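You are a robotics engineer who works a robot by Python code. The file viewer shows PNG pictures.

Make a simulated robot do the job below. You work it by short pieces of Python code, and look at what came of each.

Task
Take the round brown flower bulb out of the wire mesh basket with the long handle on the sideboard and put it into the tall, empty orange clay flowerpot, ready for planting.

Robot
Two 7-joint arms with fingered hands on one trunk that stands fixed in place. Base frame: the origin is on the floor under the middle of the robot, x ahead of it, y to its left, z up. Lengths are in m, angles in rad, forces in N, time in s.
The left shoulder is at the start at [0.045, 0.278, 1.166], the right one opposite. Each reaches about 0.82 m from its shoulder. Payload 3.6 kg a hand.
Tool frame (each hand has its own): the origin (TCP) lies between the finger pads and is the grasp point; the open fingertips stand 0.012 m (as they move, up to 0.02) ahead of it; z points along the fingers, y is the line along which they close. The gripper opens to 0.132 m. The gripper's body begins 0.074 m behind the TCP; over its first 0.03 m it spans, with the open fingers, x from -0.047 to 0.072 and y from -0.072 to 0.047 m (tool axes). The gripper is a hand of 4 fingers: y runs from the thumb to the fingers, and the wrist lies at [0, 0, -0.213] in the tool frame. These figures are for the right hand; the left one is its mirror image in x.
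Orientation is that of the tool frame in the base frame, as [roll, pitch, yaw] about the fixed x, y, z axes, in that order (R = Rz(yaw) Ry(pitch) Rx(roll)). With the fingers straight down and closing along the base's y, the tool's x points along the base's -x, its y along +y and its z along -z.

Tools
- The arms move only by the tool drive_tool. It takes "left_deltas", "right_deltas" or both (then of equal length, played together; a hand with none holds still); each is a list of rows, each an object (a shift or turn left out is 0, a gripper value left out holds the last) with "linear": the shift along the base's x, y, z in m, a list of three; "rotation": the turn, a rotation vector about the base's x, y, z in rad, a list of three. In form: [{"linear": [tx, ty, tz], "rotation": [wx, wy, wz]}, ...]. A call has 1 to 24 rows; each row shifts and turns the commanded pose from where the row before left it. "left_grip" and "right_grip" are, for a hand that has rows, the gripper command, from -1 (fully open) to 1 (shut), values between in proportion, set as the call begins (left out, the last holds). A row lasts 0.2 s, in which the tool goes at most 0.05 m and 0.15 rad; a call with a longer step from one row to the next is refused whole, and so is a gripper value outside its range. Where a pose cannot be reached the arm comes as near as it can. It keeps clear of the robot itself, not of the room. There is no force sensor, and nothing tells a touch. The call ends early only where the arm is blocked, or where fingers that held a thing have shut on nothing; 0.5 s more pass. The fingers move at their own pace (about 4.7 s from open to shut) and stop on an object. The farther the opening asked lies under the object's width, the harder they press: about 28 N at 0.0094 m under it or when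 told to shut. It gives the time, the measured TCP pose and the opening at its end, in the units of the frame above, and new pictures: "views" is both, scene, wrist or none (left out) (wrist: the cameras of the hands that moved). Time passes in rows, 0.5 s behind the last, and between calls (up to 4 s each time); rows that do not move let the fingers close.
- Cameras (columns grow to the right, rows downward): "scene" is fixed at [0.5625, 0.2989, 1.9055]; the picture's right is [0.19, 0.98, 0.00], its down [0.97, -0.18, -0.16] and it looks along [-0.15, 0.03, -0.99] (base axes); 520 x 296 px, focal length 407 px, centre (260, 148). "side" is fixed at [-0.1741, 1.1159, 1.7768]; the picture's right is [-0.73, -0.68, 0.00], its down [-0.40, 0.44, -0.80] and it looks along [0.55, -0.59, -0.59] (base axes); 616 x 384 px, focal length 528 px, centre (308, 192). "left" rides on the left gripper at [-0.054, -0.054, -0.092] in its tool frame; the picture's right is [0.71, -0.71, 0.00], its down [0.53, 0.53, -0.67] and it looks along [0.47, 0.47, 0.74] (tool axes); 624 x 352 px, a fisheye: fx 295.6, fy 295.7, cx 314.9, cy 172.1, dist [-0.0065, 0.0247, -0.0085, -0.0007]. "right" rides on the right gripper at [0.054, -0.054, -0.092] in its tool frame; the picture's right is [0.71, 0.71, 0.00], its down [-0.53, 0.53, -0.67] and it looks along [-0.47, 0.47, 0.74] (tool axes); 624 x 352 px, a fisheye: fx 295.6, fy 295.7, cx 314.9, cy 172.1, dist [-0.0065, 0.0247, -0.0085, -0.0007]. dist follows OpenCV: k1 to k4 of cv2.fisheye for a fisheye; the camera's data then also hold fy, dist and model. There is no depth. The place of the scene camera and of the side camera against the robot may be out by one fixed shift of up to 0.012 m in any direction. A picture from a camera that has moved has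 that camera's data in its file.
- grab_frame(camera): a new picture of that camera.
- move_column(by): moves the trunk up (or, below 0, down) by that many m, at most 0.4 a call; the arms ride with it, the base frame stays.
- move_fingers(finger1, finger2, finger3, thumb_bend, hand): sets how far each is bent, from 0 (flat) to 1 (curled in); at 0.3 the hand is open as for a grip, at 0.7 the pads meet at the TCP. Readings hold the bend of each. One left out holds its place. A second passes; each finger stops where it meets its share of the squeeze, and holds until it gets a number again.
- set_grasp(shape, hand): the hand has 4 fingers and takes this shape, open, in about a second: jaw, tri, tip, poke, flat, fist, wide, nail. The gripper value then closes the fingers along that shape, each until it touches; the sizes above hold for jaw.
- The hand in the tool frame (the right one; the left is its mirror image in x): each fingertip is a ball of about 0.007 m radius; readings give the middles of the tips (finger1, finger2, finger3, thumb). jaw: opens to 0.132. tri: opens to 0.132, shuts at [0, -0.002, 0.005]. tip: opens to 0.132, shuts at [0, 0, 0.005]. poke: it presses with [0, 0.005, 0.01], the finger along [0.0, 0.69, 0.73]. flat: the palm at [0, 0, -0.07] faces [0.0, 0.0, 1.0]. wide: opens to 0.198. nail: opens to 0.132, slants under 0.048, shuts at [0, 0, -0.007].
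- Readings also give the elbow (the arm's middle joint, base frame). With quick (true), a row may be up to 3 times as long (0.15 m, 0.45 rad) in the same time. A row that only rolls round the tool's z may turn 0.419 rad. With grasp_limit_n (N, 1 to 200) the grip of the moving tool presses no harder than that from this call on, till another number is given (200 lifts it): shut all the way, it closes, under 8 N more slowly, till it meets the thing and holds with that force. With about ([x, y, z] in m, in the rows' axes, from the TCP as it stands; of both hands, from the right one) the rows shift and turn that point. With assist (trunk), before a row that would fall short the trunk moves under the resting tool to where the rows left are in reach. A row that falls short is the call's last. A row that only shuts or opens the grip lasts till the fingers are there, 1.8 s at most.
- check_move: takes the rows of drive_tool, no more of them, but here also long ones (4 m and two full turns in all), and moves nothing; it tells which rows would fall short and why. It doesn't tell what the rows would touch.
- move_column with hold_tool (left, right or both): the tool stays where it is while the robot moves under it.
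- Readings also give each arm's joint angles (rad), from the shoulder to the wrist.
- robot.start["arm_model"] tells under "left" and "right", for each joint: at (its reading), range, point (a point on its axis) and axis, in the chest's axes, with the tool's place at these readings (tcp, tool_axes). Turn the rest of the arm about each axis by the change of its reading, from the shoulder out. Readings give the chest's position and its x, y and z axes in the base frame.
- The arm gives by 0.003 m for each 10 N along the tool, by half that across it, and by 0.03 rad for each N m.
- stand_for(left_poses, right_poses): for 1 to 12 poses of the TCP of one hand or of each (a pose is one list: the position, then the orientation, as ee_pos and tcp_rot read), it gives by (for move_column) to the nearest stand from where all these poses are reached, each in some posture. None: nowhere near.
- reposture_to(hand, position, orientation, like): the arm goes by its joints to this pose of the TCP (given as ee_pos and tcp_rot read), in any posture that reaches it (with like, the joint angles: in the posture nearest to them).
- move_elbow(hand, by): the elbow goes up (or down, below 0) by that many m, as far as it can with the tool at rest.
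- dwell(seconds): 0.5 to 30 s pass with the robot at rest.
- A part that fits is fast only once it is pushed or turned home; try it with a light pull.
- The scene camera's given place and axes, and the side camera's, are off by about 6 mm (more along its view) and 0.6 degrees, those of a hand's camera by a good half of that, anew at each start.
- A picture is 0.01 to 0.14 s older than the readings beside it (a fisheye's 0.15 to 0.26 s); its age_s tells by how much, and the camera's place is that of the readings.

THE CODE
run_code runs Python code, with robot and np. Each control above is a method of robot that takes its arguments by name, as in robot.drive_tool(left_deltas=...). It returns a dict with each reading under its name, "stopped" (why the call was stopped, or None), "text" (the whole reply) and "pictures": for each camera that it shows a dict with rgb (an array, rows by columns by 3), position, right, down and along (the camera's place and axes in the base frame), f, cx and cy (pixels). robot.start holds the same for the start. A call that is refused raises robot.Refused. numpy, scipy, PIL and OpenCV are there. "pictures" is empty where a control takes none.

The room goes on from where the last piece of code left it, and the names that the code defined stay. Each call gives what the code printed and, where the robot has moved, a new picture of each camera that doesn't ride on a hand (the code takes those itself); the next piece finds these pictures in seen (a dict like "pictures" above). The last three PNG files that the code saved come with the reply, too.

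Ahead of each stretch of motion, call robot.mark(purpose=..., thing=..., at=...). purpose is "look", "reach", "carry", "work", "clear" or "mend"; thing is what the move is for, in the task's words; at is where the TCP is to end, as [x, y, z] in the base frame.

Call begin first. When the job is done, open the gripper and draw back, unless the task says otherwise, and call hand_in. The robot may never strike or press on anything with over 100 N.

Request:
begin()

```text
The code runs in /workdir/runs/start0.
time: 0.0
left_ee_pos: [0.2915, 0.3862, 1.1859]
left_tcp_rot: [-3.14, 0.001, -3.141]
left_finger_gap: 0.1318
left_shape: jaw
left_bend: [0.3, 0.3, 0.3, 0.3]
left_fingertips: [[-0.0734, 0.0009, 0.0056], [-0.0003, 0.0724, 0.0051], [0.0729, 0.0002, 0.0051], [-0.0003, -0.074, 0.0045]]
left_joint angles: [1.285, 1.724, -0.511, 2.079, -0.955, 2.012, -0.675]
left_elbow: [0.1109, 0.5676, 1.2614]
right_ee_pos: [0.4184, 0.0105, 1.2342]
right_tcp_rot: [-3.141, 0.001, 3.141]
right_finger_gap: 0.132
right_shape: jaw
right_bend: [0.3, 0.3, 0.3, 0.3]
right_fingertips: [[0.0716, 0.0008, 0.0047], [0.0003, 0.0717, 0.0042], [-0.0716, -0.0003, 0.0059], [0.0003, -0.073, 0.0047]]
right_joint angles: [2.025, 0.382, -0.977, 1.115, 1.859, -2.011, -0.269]
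right_elbow: [0.324, -0.2299, 1.3194]
trunk travel left (down, up): [-0.429, 0.247]
chest position: [0.0057, 0.0004, 1.1506]
chest axes: [[0.9996, -0.0003, -0.028], [0.0003, 1.0, -0.0001], [0.028, 0.0001, 0.9996]]
at 0 s; pictures: scene, side
```

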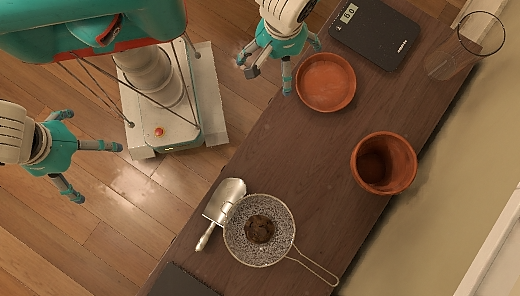

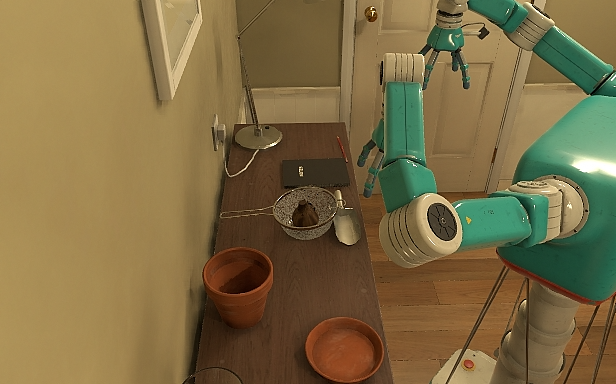

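```python
from PIL import Image
import cv2
print(robot.start.keys())
P=robot.start['pictures']
for k,v in P.items():
    print(k,{a:b for a,b in v.items() if a!='rgb'})
def crop(pic,box,s,name):
    im=Image.fromarray(np.array(pic['rgb']).astype(np.uint8)).crop(box)
    im=im.resize((im.width*s,im.height*s),Image.BICUBIC); im.save(name)
crop(P['scene'],(190,110,440,296),5,'a.png')
crop(P['side'],(190,160,390,384),5,'b.png')
print(robot.start['arm_model'])
```

```text
dict_keys(['stopped', 'text', 'time', 'left_ee_pos', 'left_tcp_rot', 'left_finger_gap', 'left_shape', 'left_bend', 'left_fingertips', 'left_joint angles', 'left_elbow', 'right_ee_pos', 'right_tcp_rot', 'right_finger_gap', 'right_shape', 'right_bend', 'right_fingertips', 'right_joint angles', 'right_elbow', 'trunk travel left (down, up)', 'chest position', 'chest axes', 'pictures', 'arm_model'])
scene {'position': array([0.5625, 0.2989, 1.9055]), 'right': array([0.1857, 0.9826, 0.    ]), 'down': array([ 0.9706, -0.1834, -0.1562]), 'along': array([-0.1535,  0.029 , -0.9877]), 'f': 406.6, 'cx': 260.0, 'cy': 148.0, 'age_s': 0.066}
right {'position': array([ 0.3655, -0.0431,  1.3262]), 'right': array([-7.077e-01,  7.065e-01, -7.000e-04]), 'down': array([0.5257, 0.5271, 0.6676]), 'along': array([ 0.4721,  0.4721, -0.7444]), 'f': 295.6, 'cx': 314.9, 'cy': 172.1, 'fy': 295.7, 'dist': array([-0.0065,  0.0247, -0.0085, -0.0007]), 'model': 'fisheye', 'age_s': 0.211}
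left {'position': array([0.3443, 0.3319, 1.2781]), 'right': array([-0.7081, -0.7061,  0.0013]), 'down': array([-0.524 ,  0.5268,  0.6692]), 'along': array([-0.4732,  0.4733, -0.743 ]), 'f': 295.6, 'cx': 314.9, 'cy': 172.1, 'fy': 295.7, 'dist': array([-0.0065,  0.0247, -0.0085, -0.0007]), 'model': 'fisheye', 'age_s': 0.222}
side {'position': array([-0.1741,  1.1159,  1.7768]), 'right': array([-0.7331, -0.6802,  0.    ]), 'down': array([-0.4038,  0.4352, -0.8047]), 'along': array([ 0.5473, -0.5899, -0.5937]), 'f': 527.5, 'cx': 308.0, 'cy': 192.0, 'age_s': 0.077}
{'left': {'at': [1.28404, 1.72456, -0.51156, 2.07939, -0.95417, 2.01167, -0.67492], 'range': [[-1.15192, 2.96706], [-0.40143, 2.56563], [-2.56563, 2.56563], [0.03491, 2.51327], [-2.86234, 2.86234], [-2.00713, 2.00713], [-3.00197, 3.00197]], 'point': [[0.0191, 0.2145, 0.0015], [0.0384, 0.2783, 0.0153], [0.0514, 0.3679, 0.039], [0.1026, 0.5689, 0.1131], [0.1672, 0.5243, 0.1696], [0.2755, 0.386, 0.2562], [0.277, 0.386, 0.2012]], 'axis': [[0.0002, -0.9553, -0.2956], [0.2822, -0.2835, 0.9165], [-0.1396, -0.9573, -0.2531], [0.6895, 0.0895, -0.7188], [-0.5528, 0.7062, -0.4423], [0.7805, 0.6247, 0.0219], [-0.0281, 0.0, 0.9996]], 'slides': [False, False, False, False, False, False, False], 'tcp': [0.2815, 0.386, 0.0434], 'tool_axes': [[-0.9996, 0.0001, -0.0281], [0.0001, 1.0, 0.0], [0.0281, 0.0, -0.9996]]}, 'right': {'at': [2.02545, 0.3824, -0.97704, 1.11492, 1.85825, -2.01079, -0.26913], 'range': [[-1.15192, 2.96706], [-0.40143, 2.56563], [-2.56563, 2.56563], [0.03491, 2.51327], [-2.86234, 2.86234], [-2.00713, 2.00713], [-3.00197, 3.00197]], 'point': [[0.0191, -0.2146, 0.0015], [0.0371, -0.2741, 0.0291], [0.1209, -0.2694, 0.0706], [0.311, -0.2307, 0.1751], [0.3578, -0.1612, 0.2232], [0.4025, 0.0097, 0.3079], [0.4041, 0.0097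, 0.2529]], 'axis': [[-0.0002, -0.9554, 0.2955], [0.4398, -0.2655, -0.858], [0.895, 0.0507, 0.4431], [-0.406, -0.3187, 0.8565], [0.2283, 0.8722, 0.4327], [0.9637, -0.2656, 0.0269], [0.028, 0.0002, -0.9996]], 'slides': [False, False, False, False, False, False, False], 'tcp': [0.4085, 0.0097, 0.0951], 'tool_axes': [[-0.9996, -0.0004, -0.028], [-0.0004, 1.0, 0.0002], [0.028, 0.0002, -0.9996]]}}
at 0 s; pictures: a.png, b.png
```

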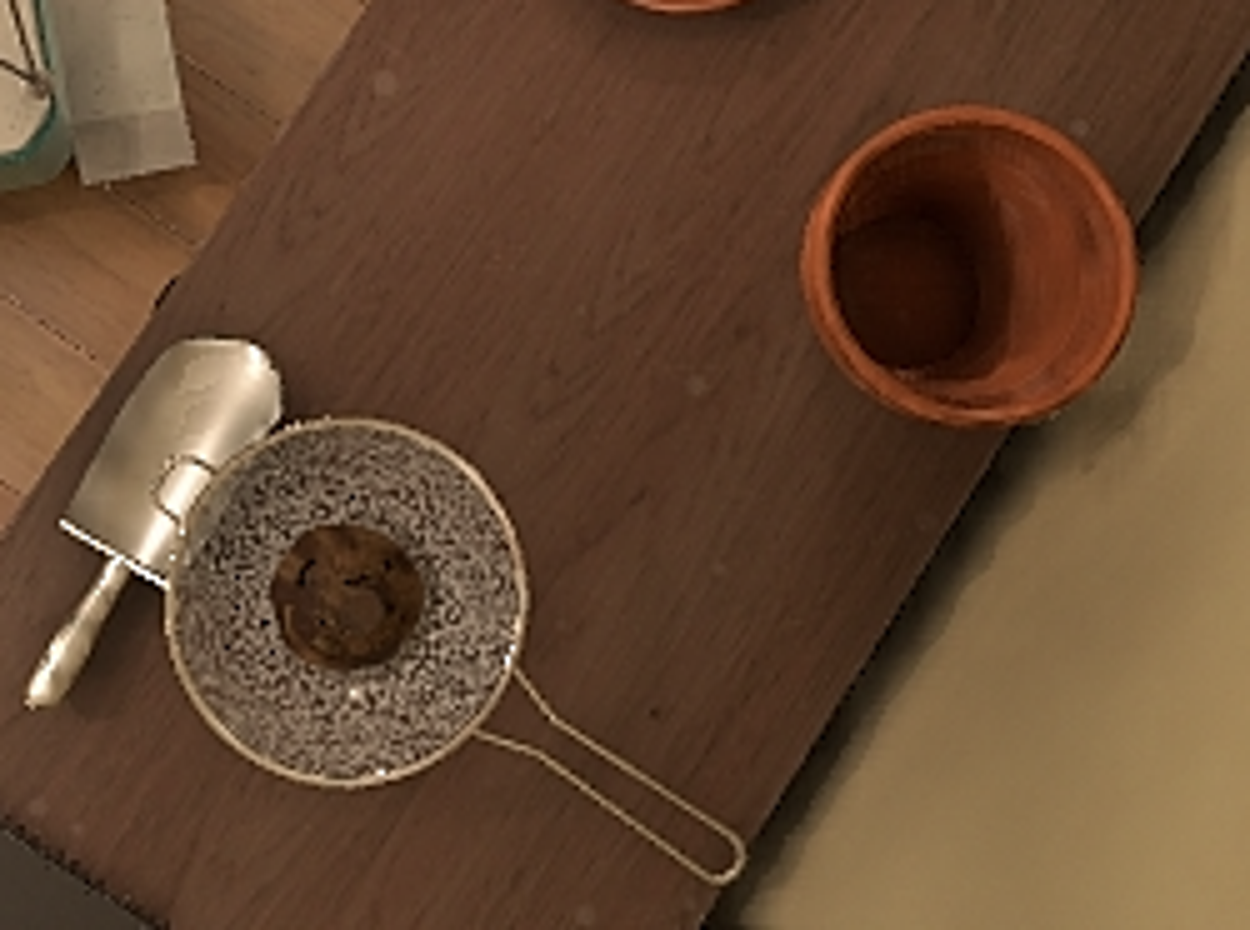

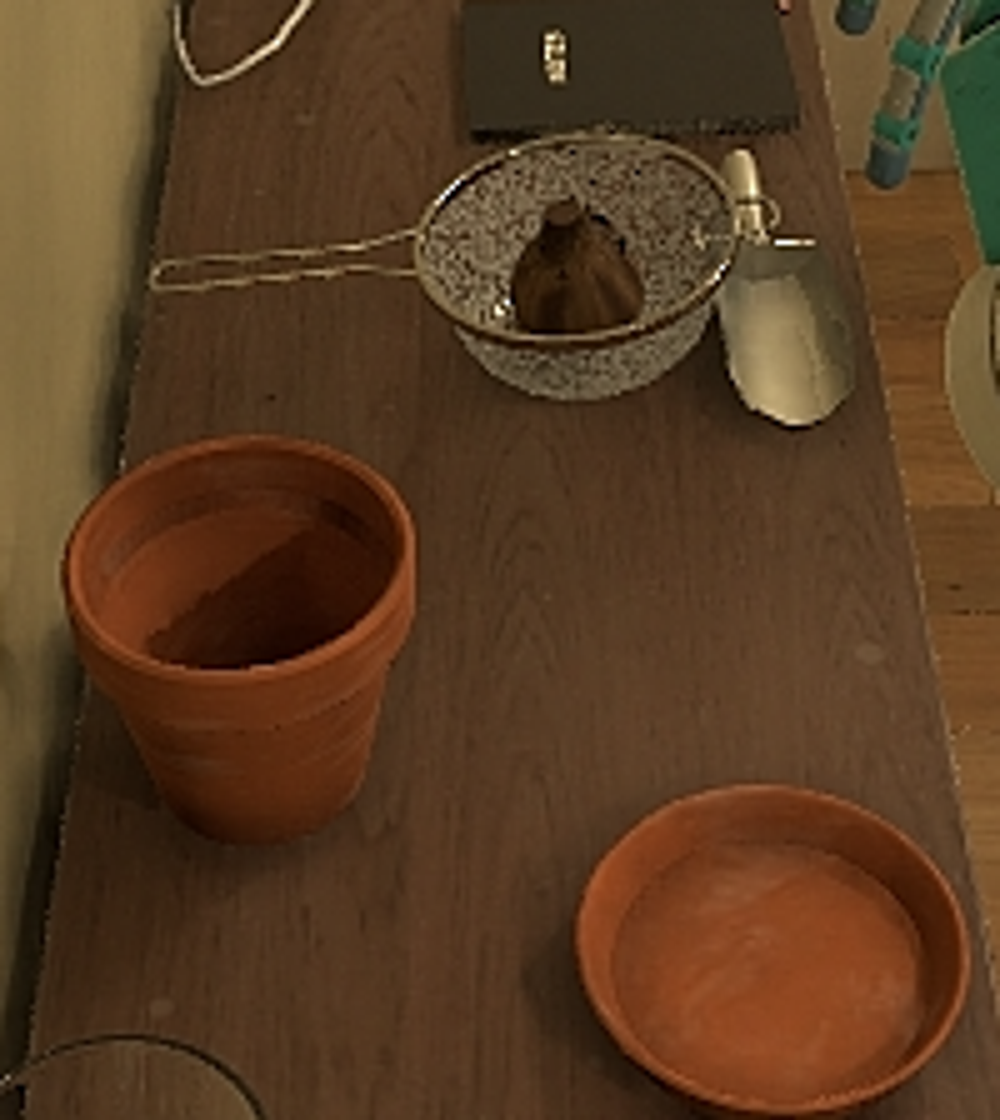

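```python
def ray(pic,u,v):
    if pic.get('model')=='fisheye':
        K=np.array([[pic['f'],0,pic['cx']],[0,pic['fy'],pic['cy']],[0,0,1.]])
        x,y=cv2.fisheye.undistortPoints(np.array([[[u,v]]],float),K,np.array(pic['dist'],float))[0,0]
    else:
        x=(u-pic['cx'])/pic['f']; y=(v-pic['cy'])/pic['f']
    d=x*pic['right']+y*pic['down']+pic['along']
    return np.array(pic['position']),d/np.linalg.norm(d)
def proj(pic,X):
    X=np.atleast_2d(X)-pic['position']
    c=np.stack([X@pic['right'],X@pic['down'],X@pic['along']],1)
    if pic.get('model')=='fisheye':
        r=np.hypot(c[:,0],c[:,1]); th=np.arctan2(r,c[:,2]); k=pic['dist']
        td=th*(1+k[0]*th**2+k[1]*th**4+k[2]*th**6+k[3]*th**8)
        return np.stack([pic['f']*td*c[:,0]/r+pic['cx'],pic['fy']*td*c[:,1]/r+pic['cy']],1)
    return np.stack([pic['f']*c[:,0]/c[:,2]+pic['cx'],pic['f']*c[:,1]/c[:,2]+pic['cy']],1)
def tri(*rs):
    A=np.zeros((3,3));b=np.zeros(3)
    for o,d in rs:
        M=np.eye(3)-np.outer(d,d);A+=M;b+=M@o
    X=np.linalg.solve(A,b)
    return X,[np.linalg.norm(np.cross(X-o,d)) for o,d in rs]
def onz(pic,u,v,z):
    o,d=ray(pic,u,v); return o+d*(z-o[2])/d[2]
sc=lambda x,y:(190+x/5,110+y/5)
sd=lambda x,y:(190+x/5,160+y/5)
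S,D=P['scene'],P['side']
np.set_printoptions(precision=4,suppress=True)
for n,a,b in [('bulbtip',(365,607),(563,212)),('handle end',(735,873),(152,278)),('scoop corner',(62,522),(815,243)),('scoop handle',(35,700),(738,155)),('loop',(155,480),(778,213))]:
    print(n,tri(ray(S,*sc(*a)),ray(D,*sd(*b))))
from scipy.optimize import least_squares
def fitcircle(obs,x0):
    def res(p):
        r=[]
        for pic,pts in obs:
            for u,v in pts:
                X=onz(pic,u,v,p[2]); r.append(np.hypot(X[0]-p[0],X[1]-p[1])-p[3])
        return r
    s=least_squares(res,x0); return s.x,np.std(s.fun)
print('basket',fitcircle([(S,[sc(*p) for p in [(168,600),(345,421),(526,600),(345,784),(220,470),(470,470),(470,733),(222,730)]]),(D,[sd(*p) for p in [(418,245),(590,133),(740,228),(570,346),(480,168),(690,162),(470,322),(680,313)]])],[.6,.3,.9,.08]))
print('pot outer',fitcircle([(S,[sc(*p) for p in [(802,265),(968,103),(1139,270),(970,427),(850,150),(1090,155),(1085,385),(853,383)]]),(D,[sd(*p) for p in [(64,570),(250,435),(415,540),(230,686),(120,478),(360,465)]])],[.5,.6,.9,.08]))
print('pot inner',fitcircle([(S,[sc(*p) for p in [(830,265),(970,122),(1122,270),(970,410)]]),(D,[sd(*p) for p in [(78,570),(250,447),(402,545),(230,671)]])],[.5,.6,.9,.08]))
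for k in ['left','right']:
    crop(P[k],(0,0,624,352),2,k+'.png')
```

```text
bulbtip (array([0.6076, 0.2967, 0.9066]), [np.float64(0.0012526034944993151), np.float64(0.001252603494499264)])
handle end (array([0.7704, 0.4525, 0.8634]), [np.float64(0.00027361241552900336), np.float64(0.00027361241552920963)])
scoop corner (array([0.5412, 0.1522, 0.8374]), [np.float64(0.0015724161708695935), np.float64(0.001572416170869596)])
scoop handle (array([0.6258, 0.1236, 0.8424]), [np.float64(6.873829452658281e-05), np.float64(6.873829452650184e-05)])
loop (array([0.5293, 0.2072, 0.8963]), [np.float64(0.000515493192456689), np.float64(0.0005154931924565754)])
basket (array([0.6028, 0.2886, 0.8885, 0.0888]), np.float64(0.00317225981212072))
pot outer (array([0.5037, 0.6103, 0.9467, 0.078 ]), np.float64(0.001705177659886516))
pot inner (array([0.5038, 0.6115, 0.9486, 0.0694]), np.float64(0.0008350938688284173))
at 0 s; pictures: left.png, right.png
```

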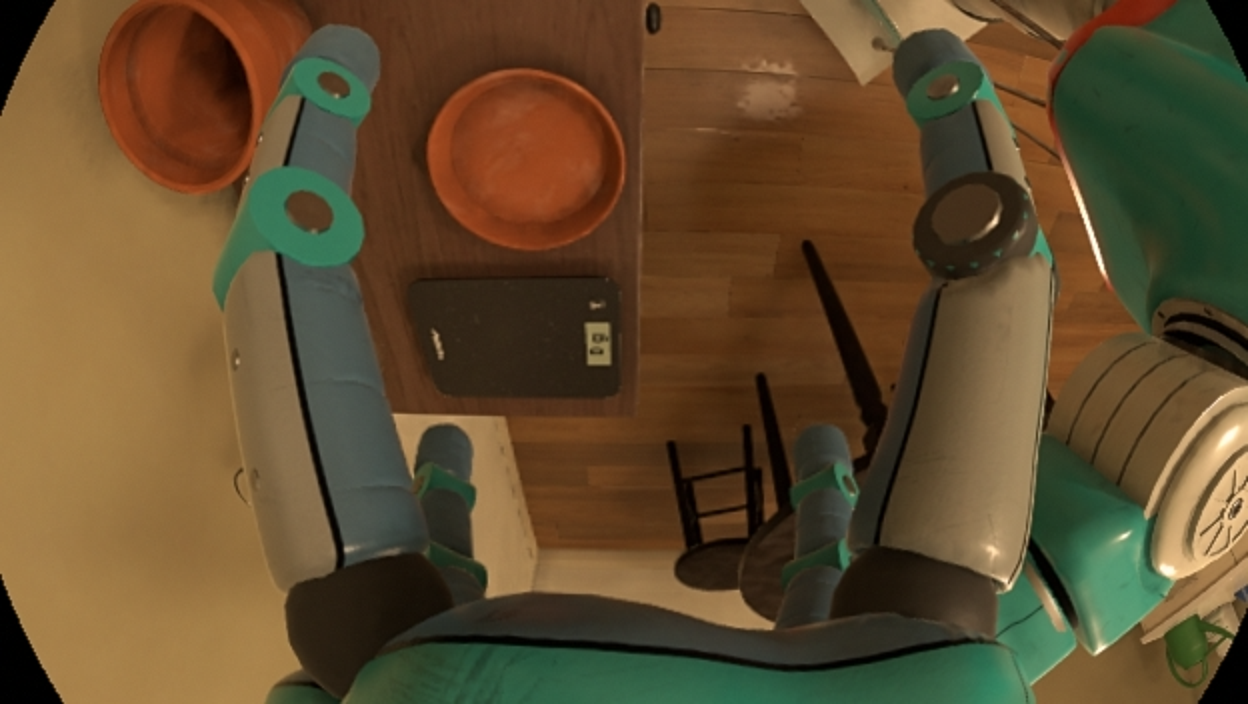

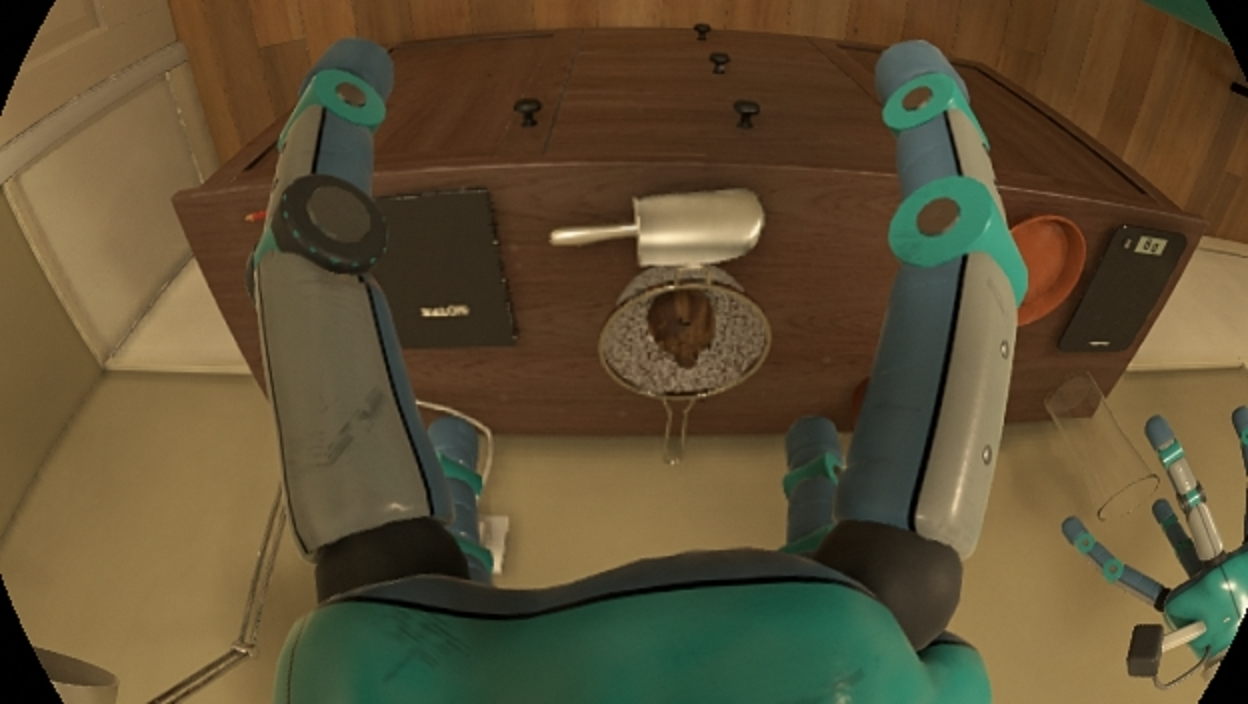

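```python
for n,a,b in [('dark spot',(655,712),(270,397)),('knot',(385,80),(868,653)),('knot2',(1080,128),(162,1007))]:
    print(n,tri(ray(S,*sc(*a)),ray(D,*sd(*b))))
def avg(cam,n=8):
    ps=[robot.grab_frame(camera=cam) for i in range(n)]
    ps=[p['pictures'][cam] for p in ps]
    q=dict(ps[-1]); q['rgb']=np.mean([p['rgb'] for p in ps],0); return q
S2,D2,R2,L2=avg('scene'),avg('side'),avg('right'),avg('left')
def cropg(pic,box,s,name,g=0.6):
    a=(np.clip(np.array(pic['rgb'])/255.,0,1)**g*255).astype(np.uint8)
    im=Image.fromarray(a).crop(box)
    im=im.resize((im.width*s,im.height*s),Image.BICUBIC); 
    if name: im.save(name)
    return im
cropg(D2,(265,180,345,245),14,'a.png')
cropg(R2,(295,125,395,210),12,'b.png')
cropg(S2,(340,120,430,205),12,'c.png',0.5)
```

```text
dark spot (array([0.6945, 0.437 , 0.8118]), [np.float64(0.0007352634844288243), np.float64(0.0007352634844288415)])
knot (array([0.3369, 0.3621, 0.8114]), [np.float64(0.0012980936661091968), np.float64(0.0012980936661093178)])
knot2 (array([0.4333, 0.7306, 0.8114]), [np.float64(0.0006068785421493054), np.float64(0.0006068785421492745)])
at 0 s; pictures: a.png, b.png, c.png
```

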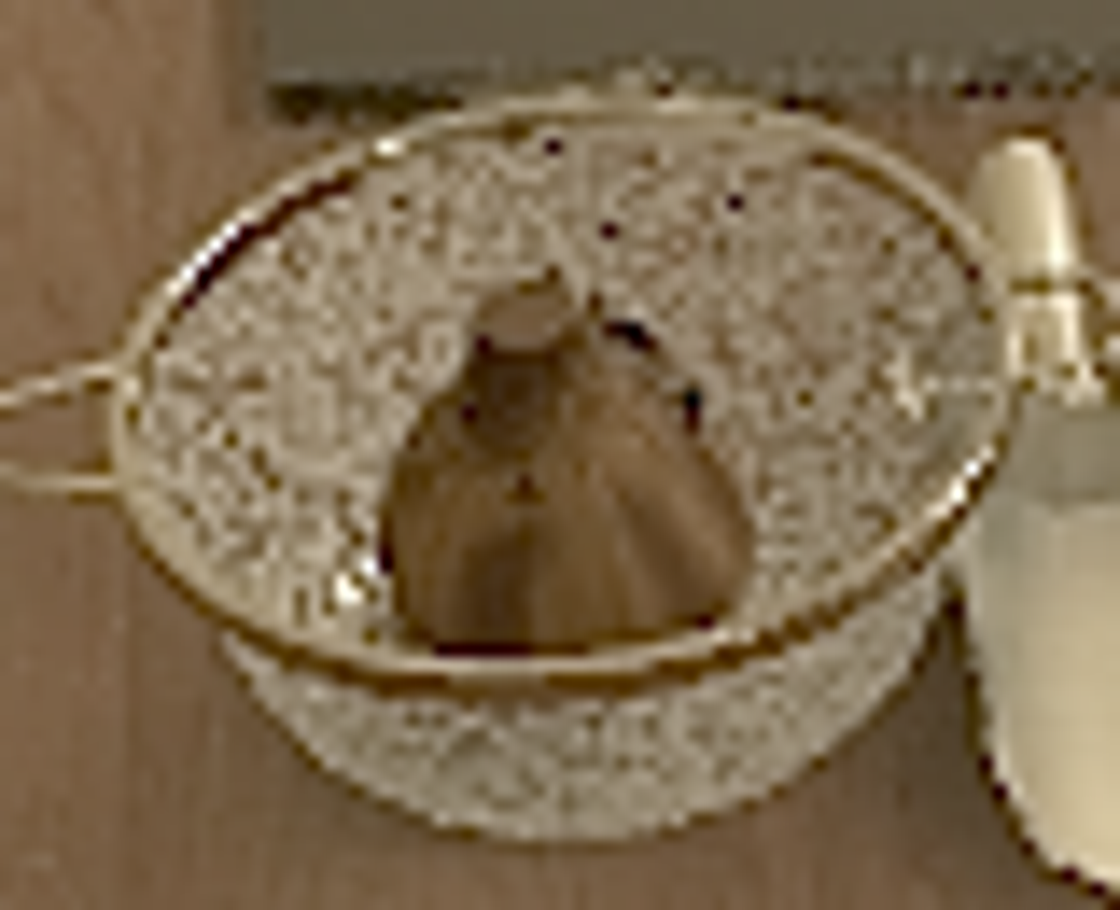

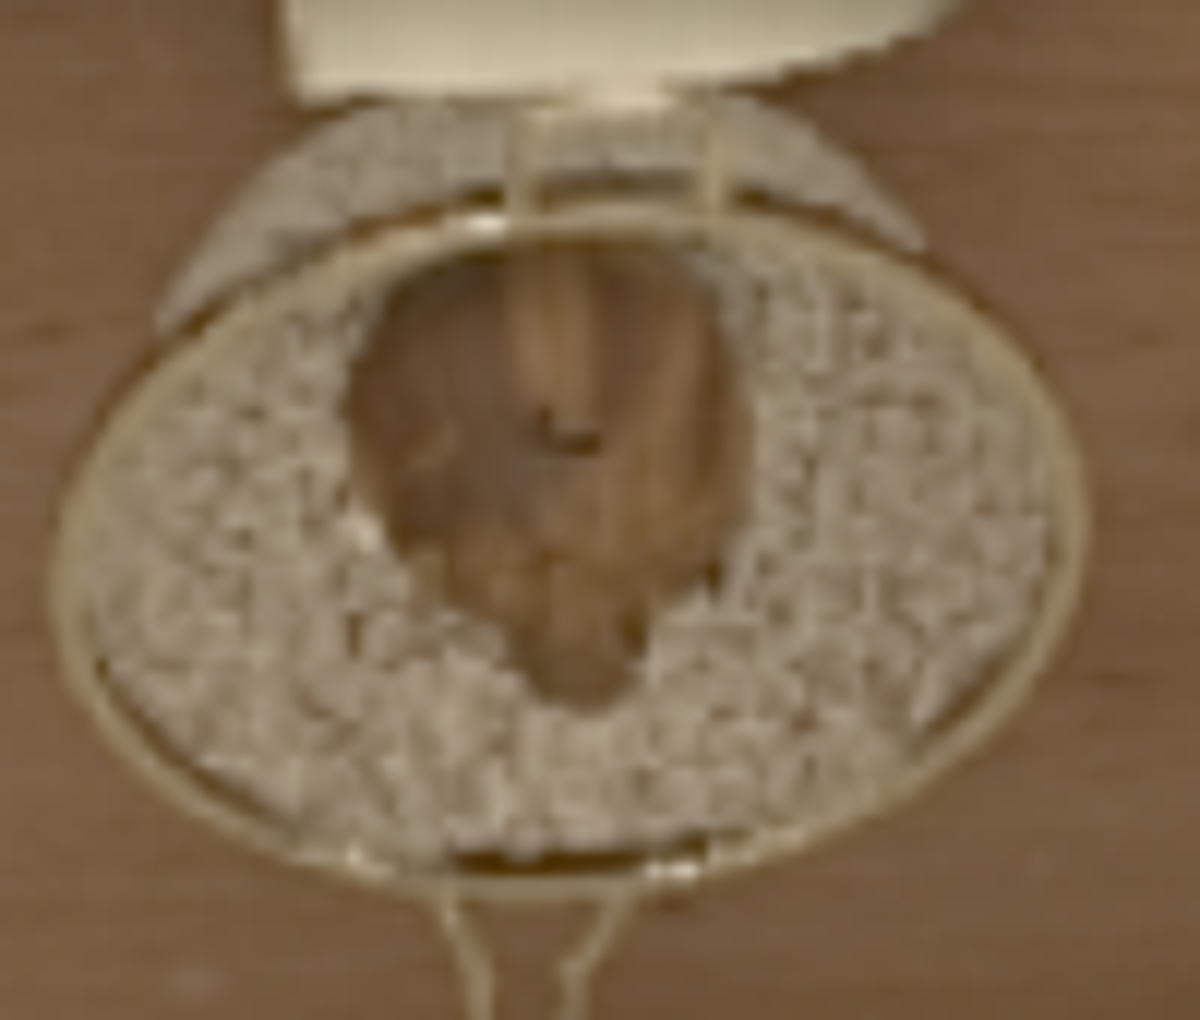

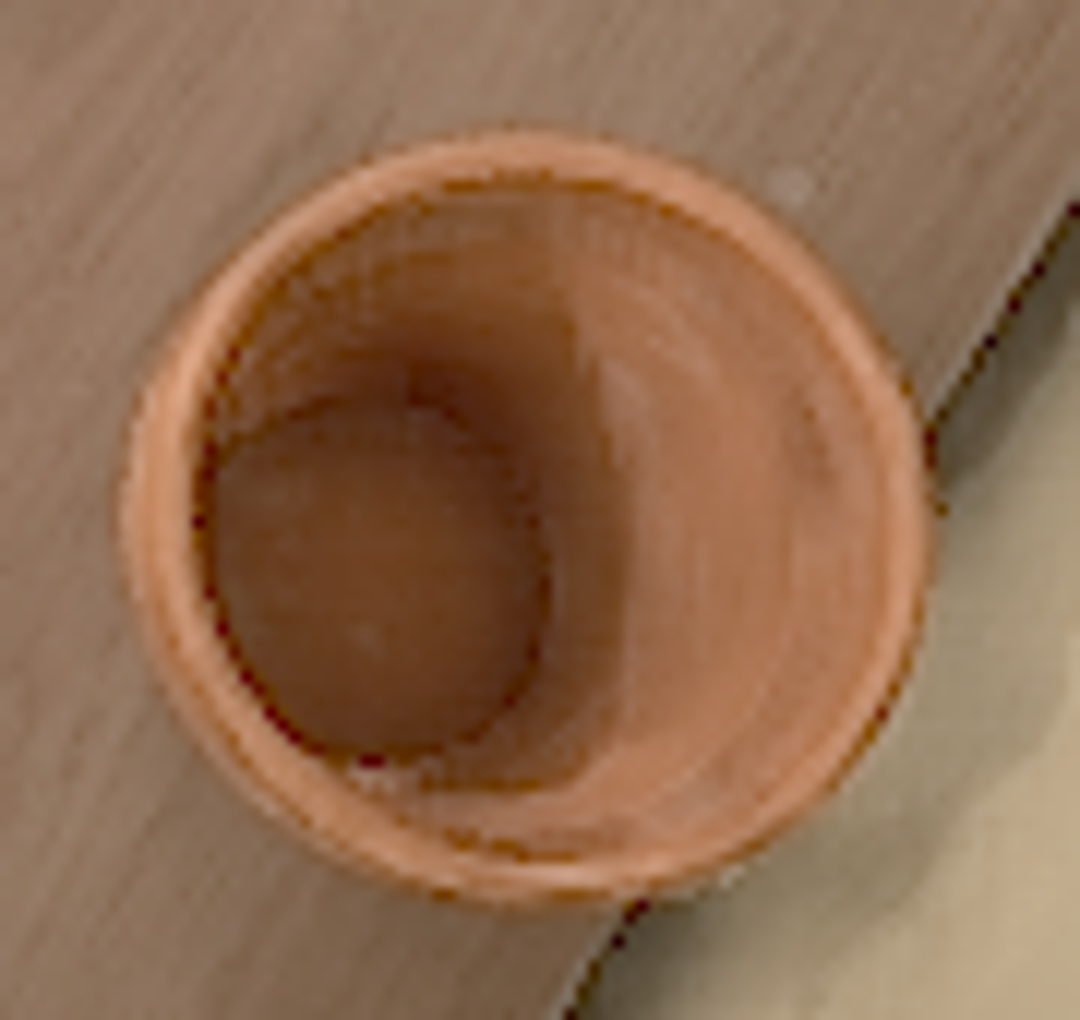

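```python
from scipy.spatial.transform import Rotation as Rot
from PIL import ImageDraw
def tips(r,h):
    R=Rot.from_euler('xyz',r[h+'_tcp_rot']).as_matrix()
    return np.array(r[h+'_ee_pos'])+np.array(r[h+'_fingertips'])@R.T
def over(pic,box,s,pts,name=None,g=0.7,rad=3):
    im=cropg(pic,box,s,None,g); d=ImageDraw.Draw(im)
    for u,v in proj(pic,np.array(pts)):
        x=(u-box[0])*s;y=(v-box[1])*s
        d.ellipse([x-rad,y-rad,x+rad,y+rad],fill=(255,255,0))
    if name: im.save(name)
    return im
def circ(c,z,r,n=48):
    t=np.linspace(0,2*np.pi,n,endpoint=False)
    return np.stack([c[0]+r*np.cos(t),c[1]+r*np.sin(t),z+0*t],1)
T=np.vstack([tips(robot.start,'left'),tips(robot.start,'right')])
over(S2,(0,0,340,220),4,T,'a.png')
over(D2,(330,0,520,220),5,T,'b.png')
over(L2,(30,0,330,210),4,np.vstack([circ((.5037,.6105),.947,.078),circ((.5037,.6105),.948,.069),T[:4]]),'c.png',rad=2)
for z in [.8115,.82,.83,.84]:
    print(z,onz(S,340+365/12,120+578/12,z),np.linalg.norm(onz(S,340+365/12,120+395/12,z)-onz(S,340+365/12,120+762/12,z))/2)
print(onz(S,*sc(1140,225),.8115),onz(S,*sc(700,925),.8115))
```

```text
0.8115 [0.5021 0.614  0.8115] 0.041559530927067614
0.82 [0.5026 0.6116 0.82  ] 0.04123662780743314
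0.83 [0.5032 0.6087 0.83  ] 0.04085674178433383
0.84 [0.5037 0.6058 0.84  ] 0.04047685576123448
[0.4911 0.7492 0.8115] [0.8028 0.4371 0.8115]
at 0 s; pictures: a.png, b.png, c.png
```

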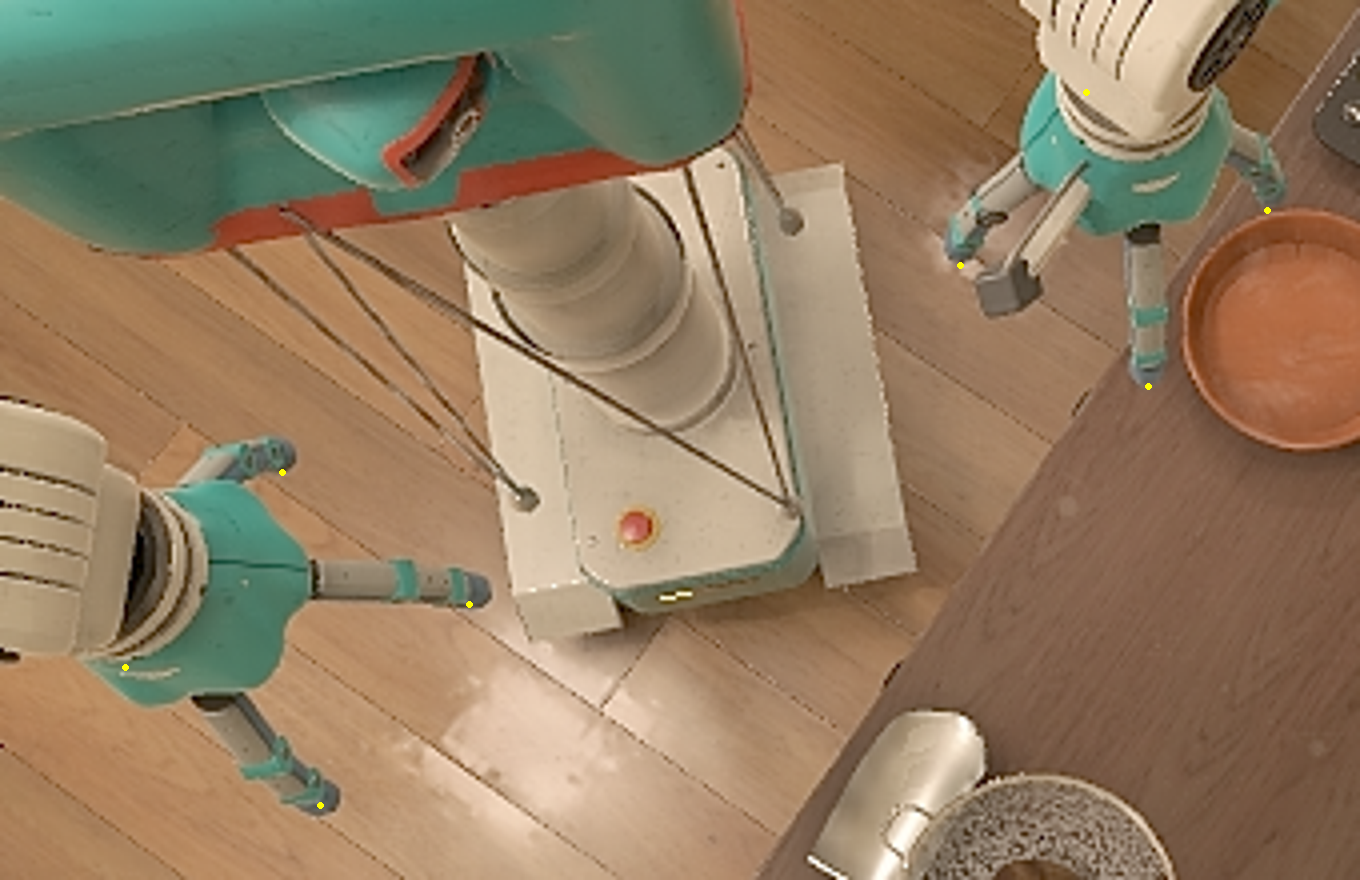

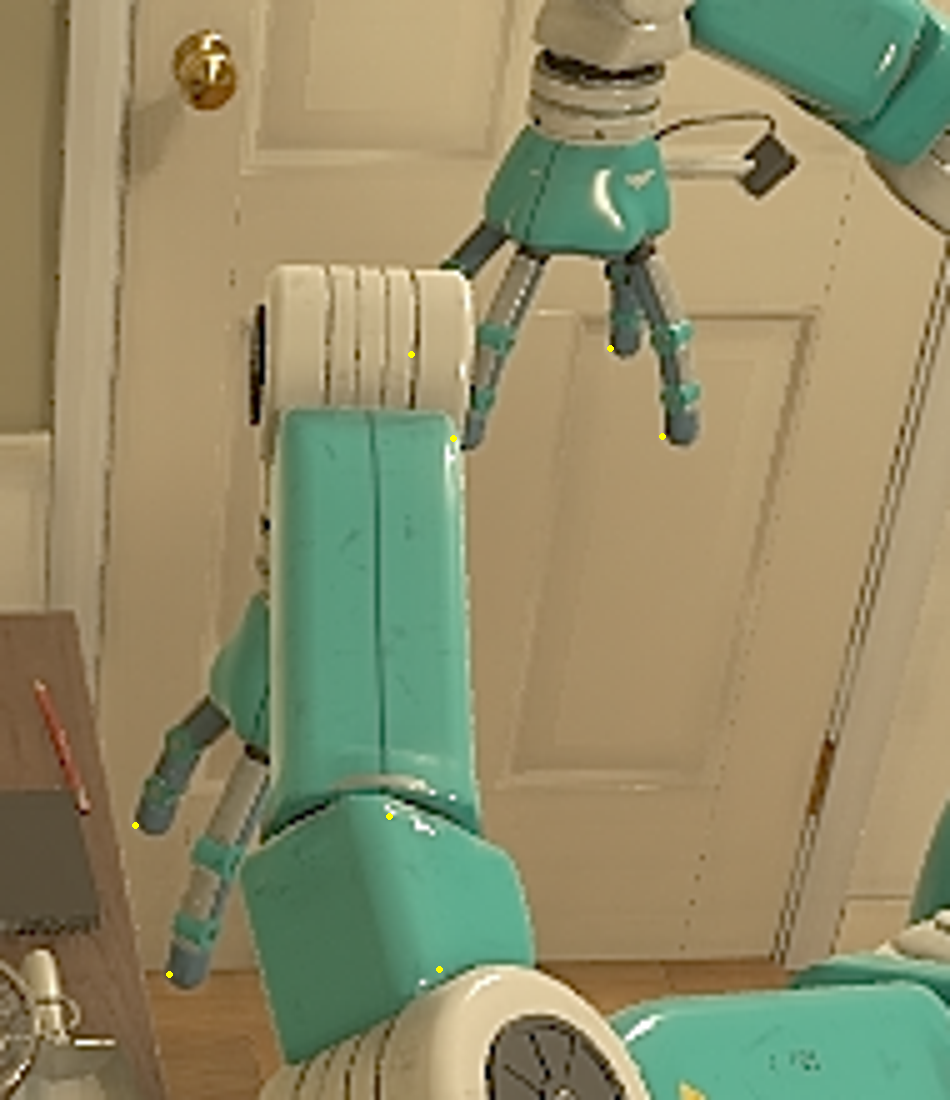

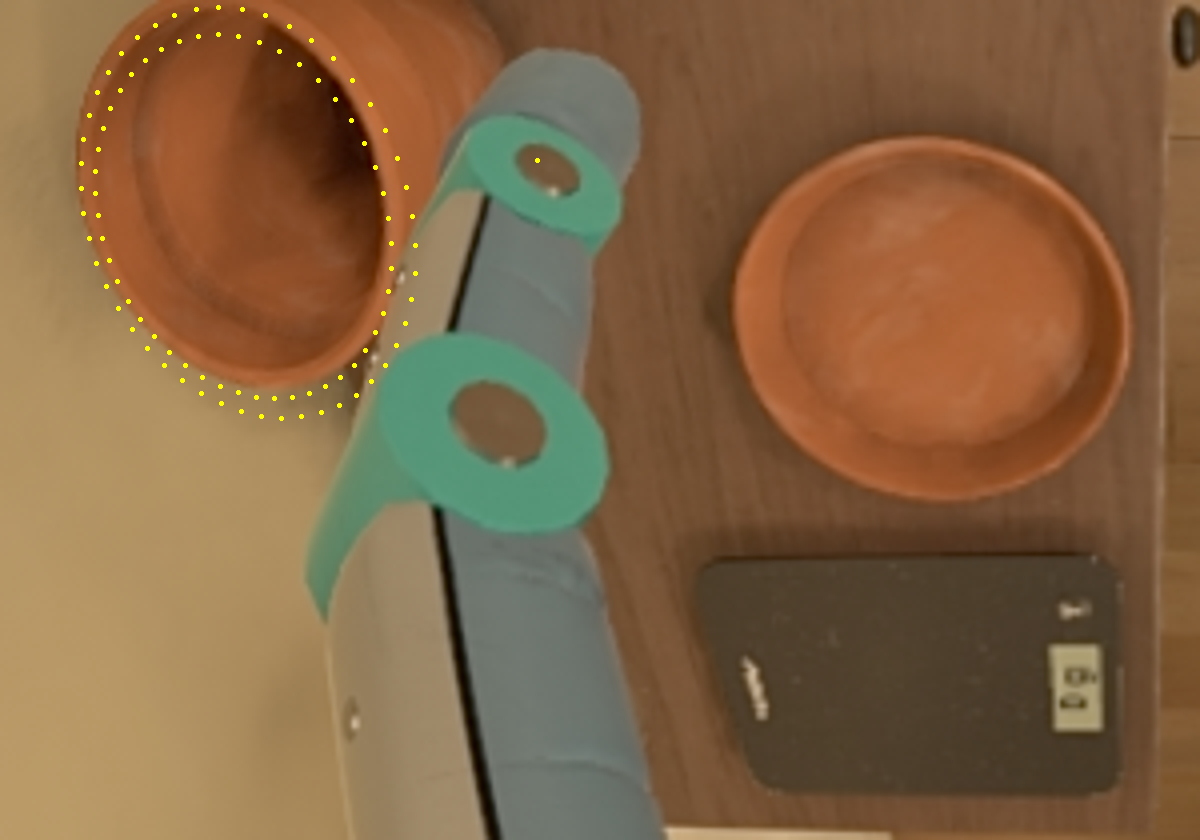

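```python
over(L2,(0,0,624,352),2,T[:4],'a.png',rad=2)
over(R2,(0,0,624,352),2,T,'b.png',rad=2)
cropg(S2,(280,0,520,130),5,'c.png',0.7)
```

```text
at 0 s; pictures: a.png, b.png, c.png
```

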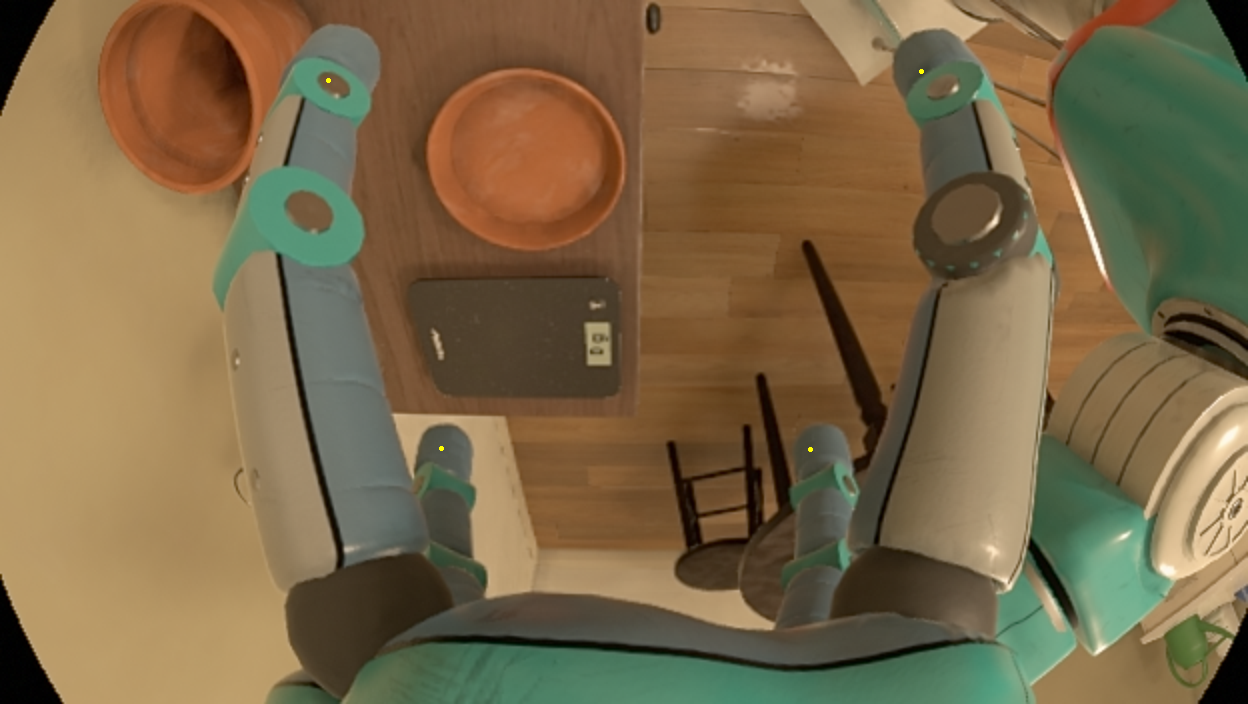

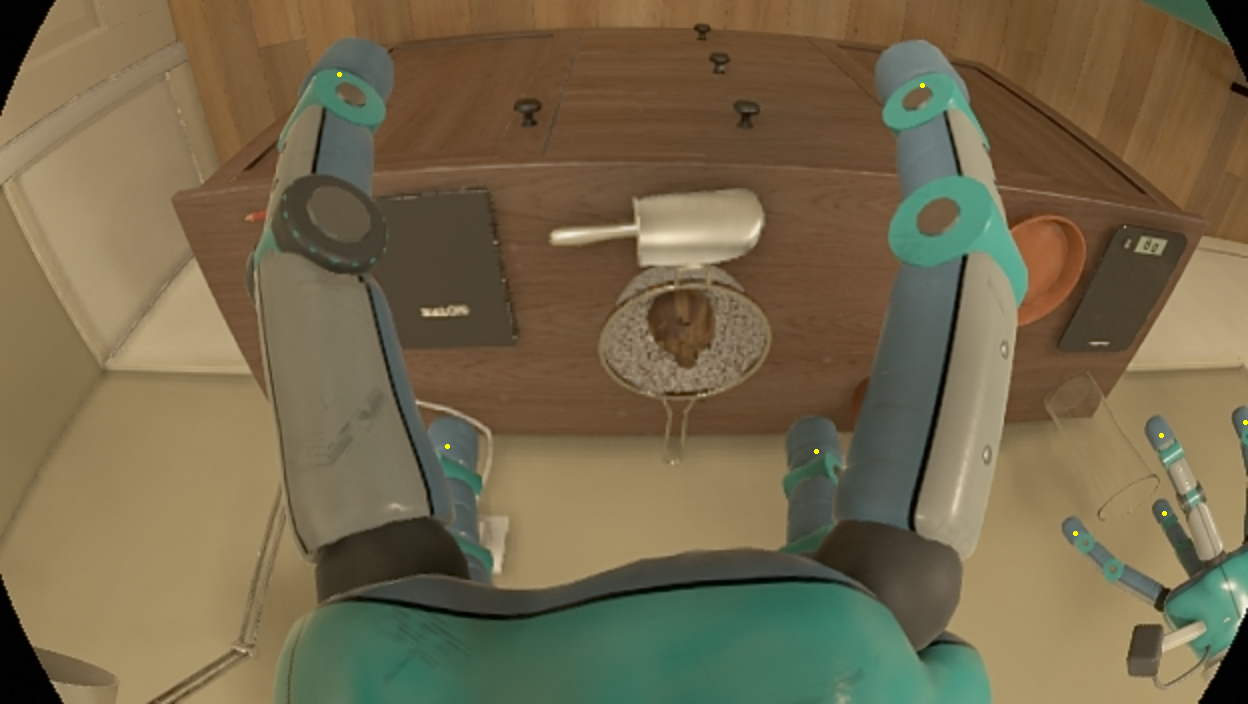

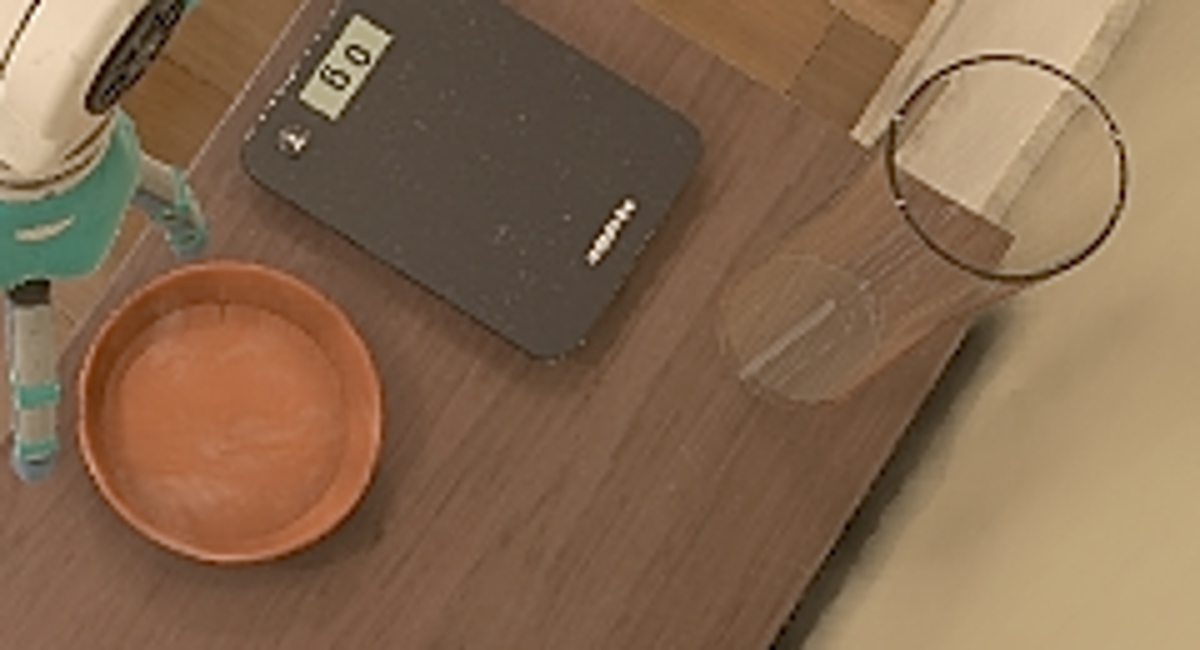

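```python
h2=lambda x,y:(x/2,y/2)
s5=lambda x,y:(280+x/5,y/5)
s4=lambda x,y:(x/4,y/4)
d5=lambda x,y:(330+x/5,y/5)
d14=lambda x,y:(265+x/14,180+y/14)
r12=lambda x,y:(295+x/12,125+y/12)
s12=lambda x,y:(340+x/12,120+y/12)
l4=lambda x,y:(30+x/4,y/4)
views={'S':('scene',S),'D':('side',D),'L':('left',P['left']),'R':('right',P['right'])}
nomL=np.array([[-.073,0,.005],[0,.073,.005],[.073,0,.005],[0,-.073,.005]]); nomR=nomL*[-1,1,1]
def tw(r,h,pts): return np.array(r[h+'_ee_pos'])+np.array(pts)@Rot.from_euler('xyz',r[h+'_tcp_rot']).as_matrix().T
TL=tw(robot.start,'left',nomL);TR=tw(robot.start,'right',nomR)
known=[('S',s4(280,456),TR[0],1),('S',s4(473,591),TR[1],1),('S',s4(323,796),TR[2],1),('S',s4(961,246),TL[3],1),('S',s4(1148,370),TL[0],1),('S',s4(1268,192),TL[1],1),
('D',d5(681,430),TR[0],1),('D',d5(626,343),TR[3],1),('D',d5(471,436),TR[1],1),('D',d5(153,820),TL[0],1),('D',d5(186,970),TL[1],1),
('L',h2(445,449),TL[1],2),('L',h2(820,450),TL[2],2),('L',h2(340,63),TL[0],4),('L',h2(932,68),TL[3],4),
('R',h2(453,443),TR[2],2),('R',h2(812,443),TR[1],2),('R',h2(353,76),TR[3],4),('R',h2(915,78),TR[0],4),
('R',h2(1158,427),TL[3],1.5),('R',h2(1072,527),TL[0],1.5),('R',h2(1161,508),TL[1],1.5)]
for v,uv,X,s in known: print(v,np.array(uv)-proj(views[v][1],X)[0])
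```

```text
S [-0.1069 -3.3867]
S [-0.0083 -3.4208]
S [ 0.6415 -3.2913]
S [-0.2823 -4.6824]
S [ 0.3576 -3.8859]
S [-0.1819 -4.3511]
D [ 3.0621 -1.4157]
D [ 3.1245 -1.2009]
D [ 3.9292 -0.8954]
D [ 2.9928 -0.8284]
D [ 3.3866 -1.0828]
L [ 1.7875 -0.665 ]
L [4.1269 0.0706]
L [ 4.3398 -7.8184]
L [ 7.5716 -3.7895]
R [ 3.8105 -4.1224]
R [-2.4476 -4.1505]
R [6.9594 0.2448]
R [-5.3862  0.4976]
R [-1.8428 -4.0824]
R [-2.0424 -3.1522]
R [-1.9774 -2.7015]
at 0 s; pictures: none, as the robot has not moved
```

```python
points={
'bulbtip':[('S',sc(365,607)),('D',d14(524,314)),('R',r12(585,675))],
'handle':[('S',sc(735,873)),('D',sd(152,278)),('R',h2(672,463))],
'scoopc':[('S',sc(62,522)),('D',sd(815,243)),('R',h2(635,199))],
'scooph':[('S',sc(35,700)),('D',sd(738,155)),('R',h2(554,238))],
'spot':[('S',sc(655,712)),('D',sd(270,397)),('R',h2(825,363))],
'knot':[('S',sc(385,80)),('D',sd(868,653))],
'knot2':[('S',sc(1080,128)),('D',sd(162,1007))],
'display':[('S',s5(346,67)),('L',l4(1076,688)),('R',h2(1152,245))],
'logo':[('S',s5(611,232)),('L',l4(755,688)),('R',h2(1100,344))],
'button':[('S',s5(291,141)),('L',l4(1074,609)),('R',h2(1128,244))],
'notes':[('D',sd(555,56)),('R',h2(445,312))],
'corner':[('S',s5(1015,236)),('R',h2(1093,416))],
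}
circles={
'basket':([.6,.29,.89,.089],[('S',sc(*p)) for p in [(168,600),(345,421),(526,600),(345,784),(220,470),(470,470),(470,733),(222,730)]]+[('D',d14(*p)) for p in [(120,440),(230,235),(390,148),(650,105),(900,175),(1012,360),(965,490),(800,620),(530,680),(250,610)]]+[('R',r12(*p)) for p in [(65,580),(200,370),(480,222),(760,222),(1000,370),(1075,530),(950,740),(670,870),(350,860),(150,750)]]),
'poto':([.5,.61,.947,.078],[('S',s12(*p)) for p in [(530,128),(932,520),(540,905),(810,235),(820,800),(270,225)]]+[('D',sd(*p)) for p in [(64,570),(250,435),(415,540),(120,474),(360,465)]]+[('L',l4(*p)) for p in [(77,150),(100,50),(105,275),(180,355),(270,387)]]),
'poti':([.5,.61,.948,.069],[('S',s12(*p)) for p in [(195,520),(530,178),(885,520),(540,860),(285,270),(280,740)]]+[('D',sd(*p)) for p in [(78,570),(250,447),(402,545),(230,671)]]+[('L',l4(*p)) for p in [(386,220),(365,120),(300,38),(365,315),(270,370)]]),
'saucer':([.28,.54,.84,.08],[('S',s5(*p)) for p in [(79,412),(231,260),(384,412),(231,563)]]+[('D',sd(*p)) for p in [(575,935),(765,785),(970,950),(780,1115)]]+[('L',l4(*p)) for p in [(734,305),(920,136),(1132,320),(945,499)]]),
}
cams=['scene','side','left','right']
def corr(pic,cam,cp):
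    i=cams.index(cam); t=cp[6*i:6*i+3]; w=cp[6*i+3:6*i+6]
    R=np.stack([pic['right'],pic['down'],pic['along']],1)
    q=dict(pic); q['position']=np.array(pic['position'])+R@t+(cp[24:27] if i<2 else 0)
    R=R@Rot.from_rotvec(w).as_matrix(); q['right'],q['down'],q['along']=R.T
    return q
def BA():
    pn=list(points);cn=list(circles)
    x0=np.concatenate([np.zeros(27)]+[tri(*[ray(views[v][1],*uv) for v,uv in points[n]])[0] for n in pn]+[list(circles[n][0])+[0,0] for n in cn])
    sig=np.array(([.003,.003,.005]+[.006]*3)*2+([.002,.002,.003]+[.004]*3)*2+[.006]*3)
    def res(x):
        V={k:corr(p,c,x) for k,(c,p) in views.items()}
        r=list(x[:27]/sig)
        for v,uv,X,s in known: r+=list((proj(V[v],X)[0]-uv)/s)
        for i,n in enumerate(pn):
            for v,uv in points[n]: r+=list((proj(V[v],x[27+3*i:30+3*i])[0]-uv)/0.7)
        o=27+3*len(pn)
        for i,n in enumerate(cn):
            p=x[o+6*i:o+6*i+6]; C=circ(p,p[2],p[3],180); C[:,2]+=(C[:,:2]-p[:2])@p[4:6]
            r+=list(p[4:6]/(0.2 if n=='basket' else 0.001))
            pr={}
            for v,uv in circles[n][1]:
                if v not in pr: pr[v]=proj(V[v],C)
                Q=pr[v]; j=np.argmin(((Q-uv)**2).sum(1)); t=Q[(j+1)%180]-Q[j-1]; t/=np.linalg.norm(t); e=Q[j]-uv
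                r.append((e[0]*t[1]-e[1]*t[0])/0.7)
        return np.array(r)
    s=least_squares(res,x0,x_scale=0.003,loss='soft_l1',max_nfev=60); x=s.x
    cov=np.sqrt(np.diag(np.linalg.inv(s.jac.T@s.jac)))
    print('rms',np.sqrt(np.mean(s.fun**2))); print(x[:24].reshape(4,6),x[24:27])
    out={}
    for i,n in enumerate(pn): out[n]=x[27+3*i:30+3*i]; print(n,out[n],cov[27+3*i:30+3*i])
    o=27+3*len(pn)
    for i,n in enumerate(cn): out[n]=x[o+6*i:o+6*i+6]; print(n,out[n],cov[o+6*i:o+6*i+4])
    return x[:27],out
cp,est=BA()
```

```text
rms 6.205305821274683
[[-0.0013 -0.0008  0.0002 -0.0087  0.0003  0.0036]
 [-0.0023  0.0003  0.0009 -0.0012 -0.0019 -0.0022]
 [-0.0021  0.0005  0.0019 -0.0027  0.0027 -0.0017]
 [-0.0004  0.0013 -0.0049 -0.0029 -0.0006  0.002 ]] [ 0.0017  0.0005 -0.0016]
bulbtip [0.6186 0.2936 0.8944] [0.0017 0.0015 0.0025]
handle [0.7822 0.4517 0.853 ] [0.0022 0.0017 0.0031]
scoopc [0.5503 0.148  0.8265] [0.0018 0.0015 0.0029]
scooph [0.6359 0.1197 0.8314] [0.0019 0.0015 0.0031]
spot [0.7053 0.4356 0.7971] [0.0028 0.002  0.0062]
knot [0.3456 0.3605 0.801 ] [0.002  0.002  0.0034]
knot2 [0.4433 0.7312 0.799 ] [0.0021 0.0017 0.0034]
display [0.0722 0.6512 0.8169] [0.0029 0.0035 0.0047]
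logo [0.1974 0.7737 0.8196] [0.0022 0.004  0.0047]
button [0.113  0.6089 0.8239] [0.0026 0.0031 0.0046]
notes [0.8116 0.0977 0.8116] [0.0033 0.002  0.0038]
corner [0.2369 1.0097 0.7974] [0.003  0.0056 0.0063]
basket [ 0.6142  0.2874  0.8784  0.0877 -0.0687 -0.1003] [0.0014 0.001  0.002  0.0006]
poto [0.5132 0.6118 0.9391 0.0776 0.     0.    ] [0.0014 0.0011 0.0022 0.0007]
poti [0.5126 0.6115 0.9386 0.0697 0.     0.    ] [0.0014 0.0003 0.0019 0.0006]
saucer [ 0.2597  0.5414  0.8273  0.0849 -0.     -0.    ] [0.0014 0.0011 0.0023 0.0006]
at 0 s; pictures: none, as the robot has not moved
```

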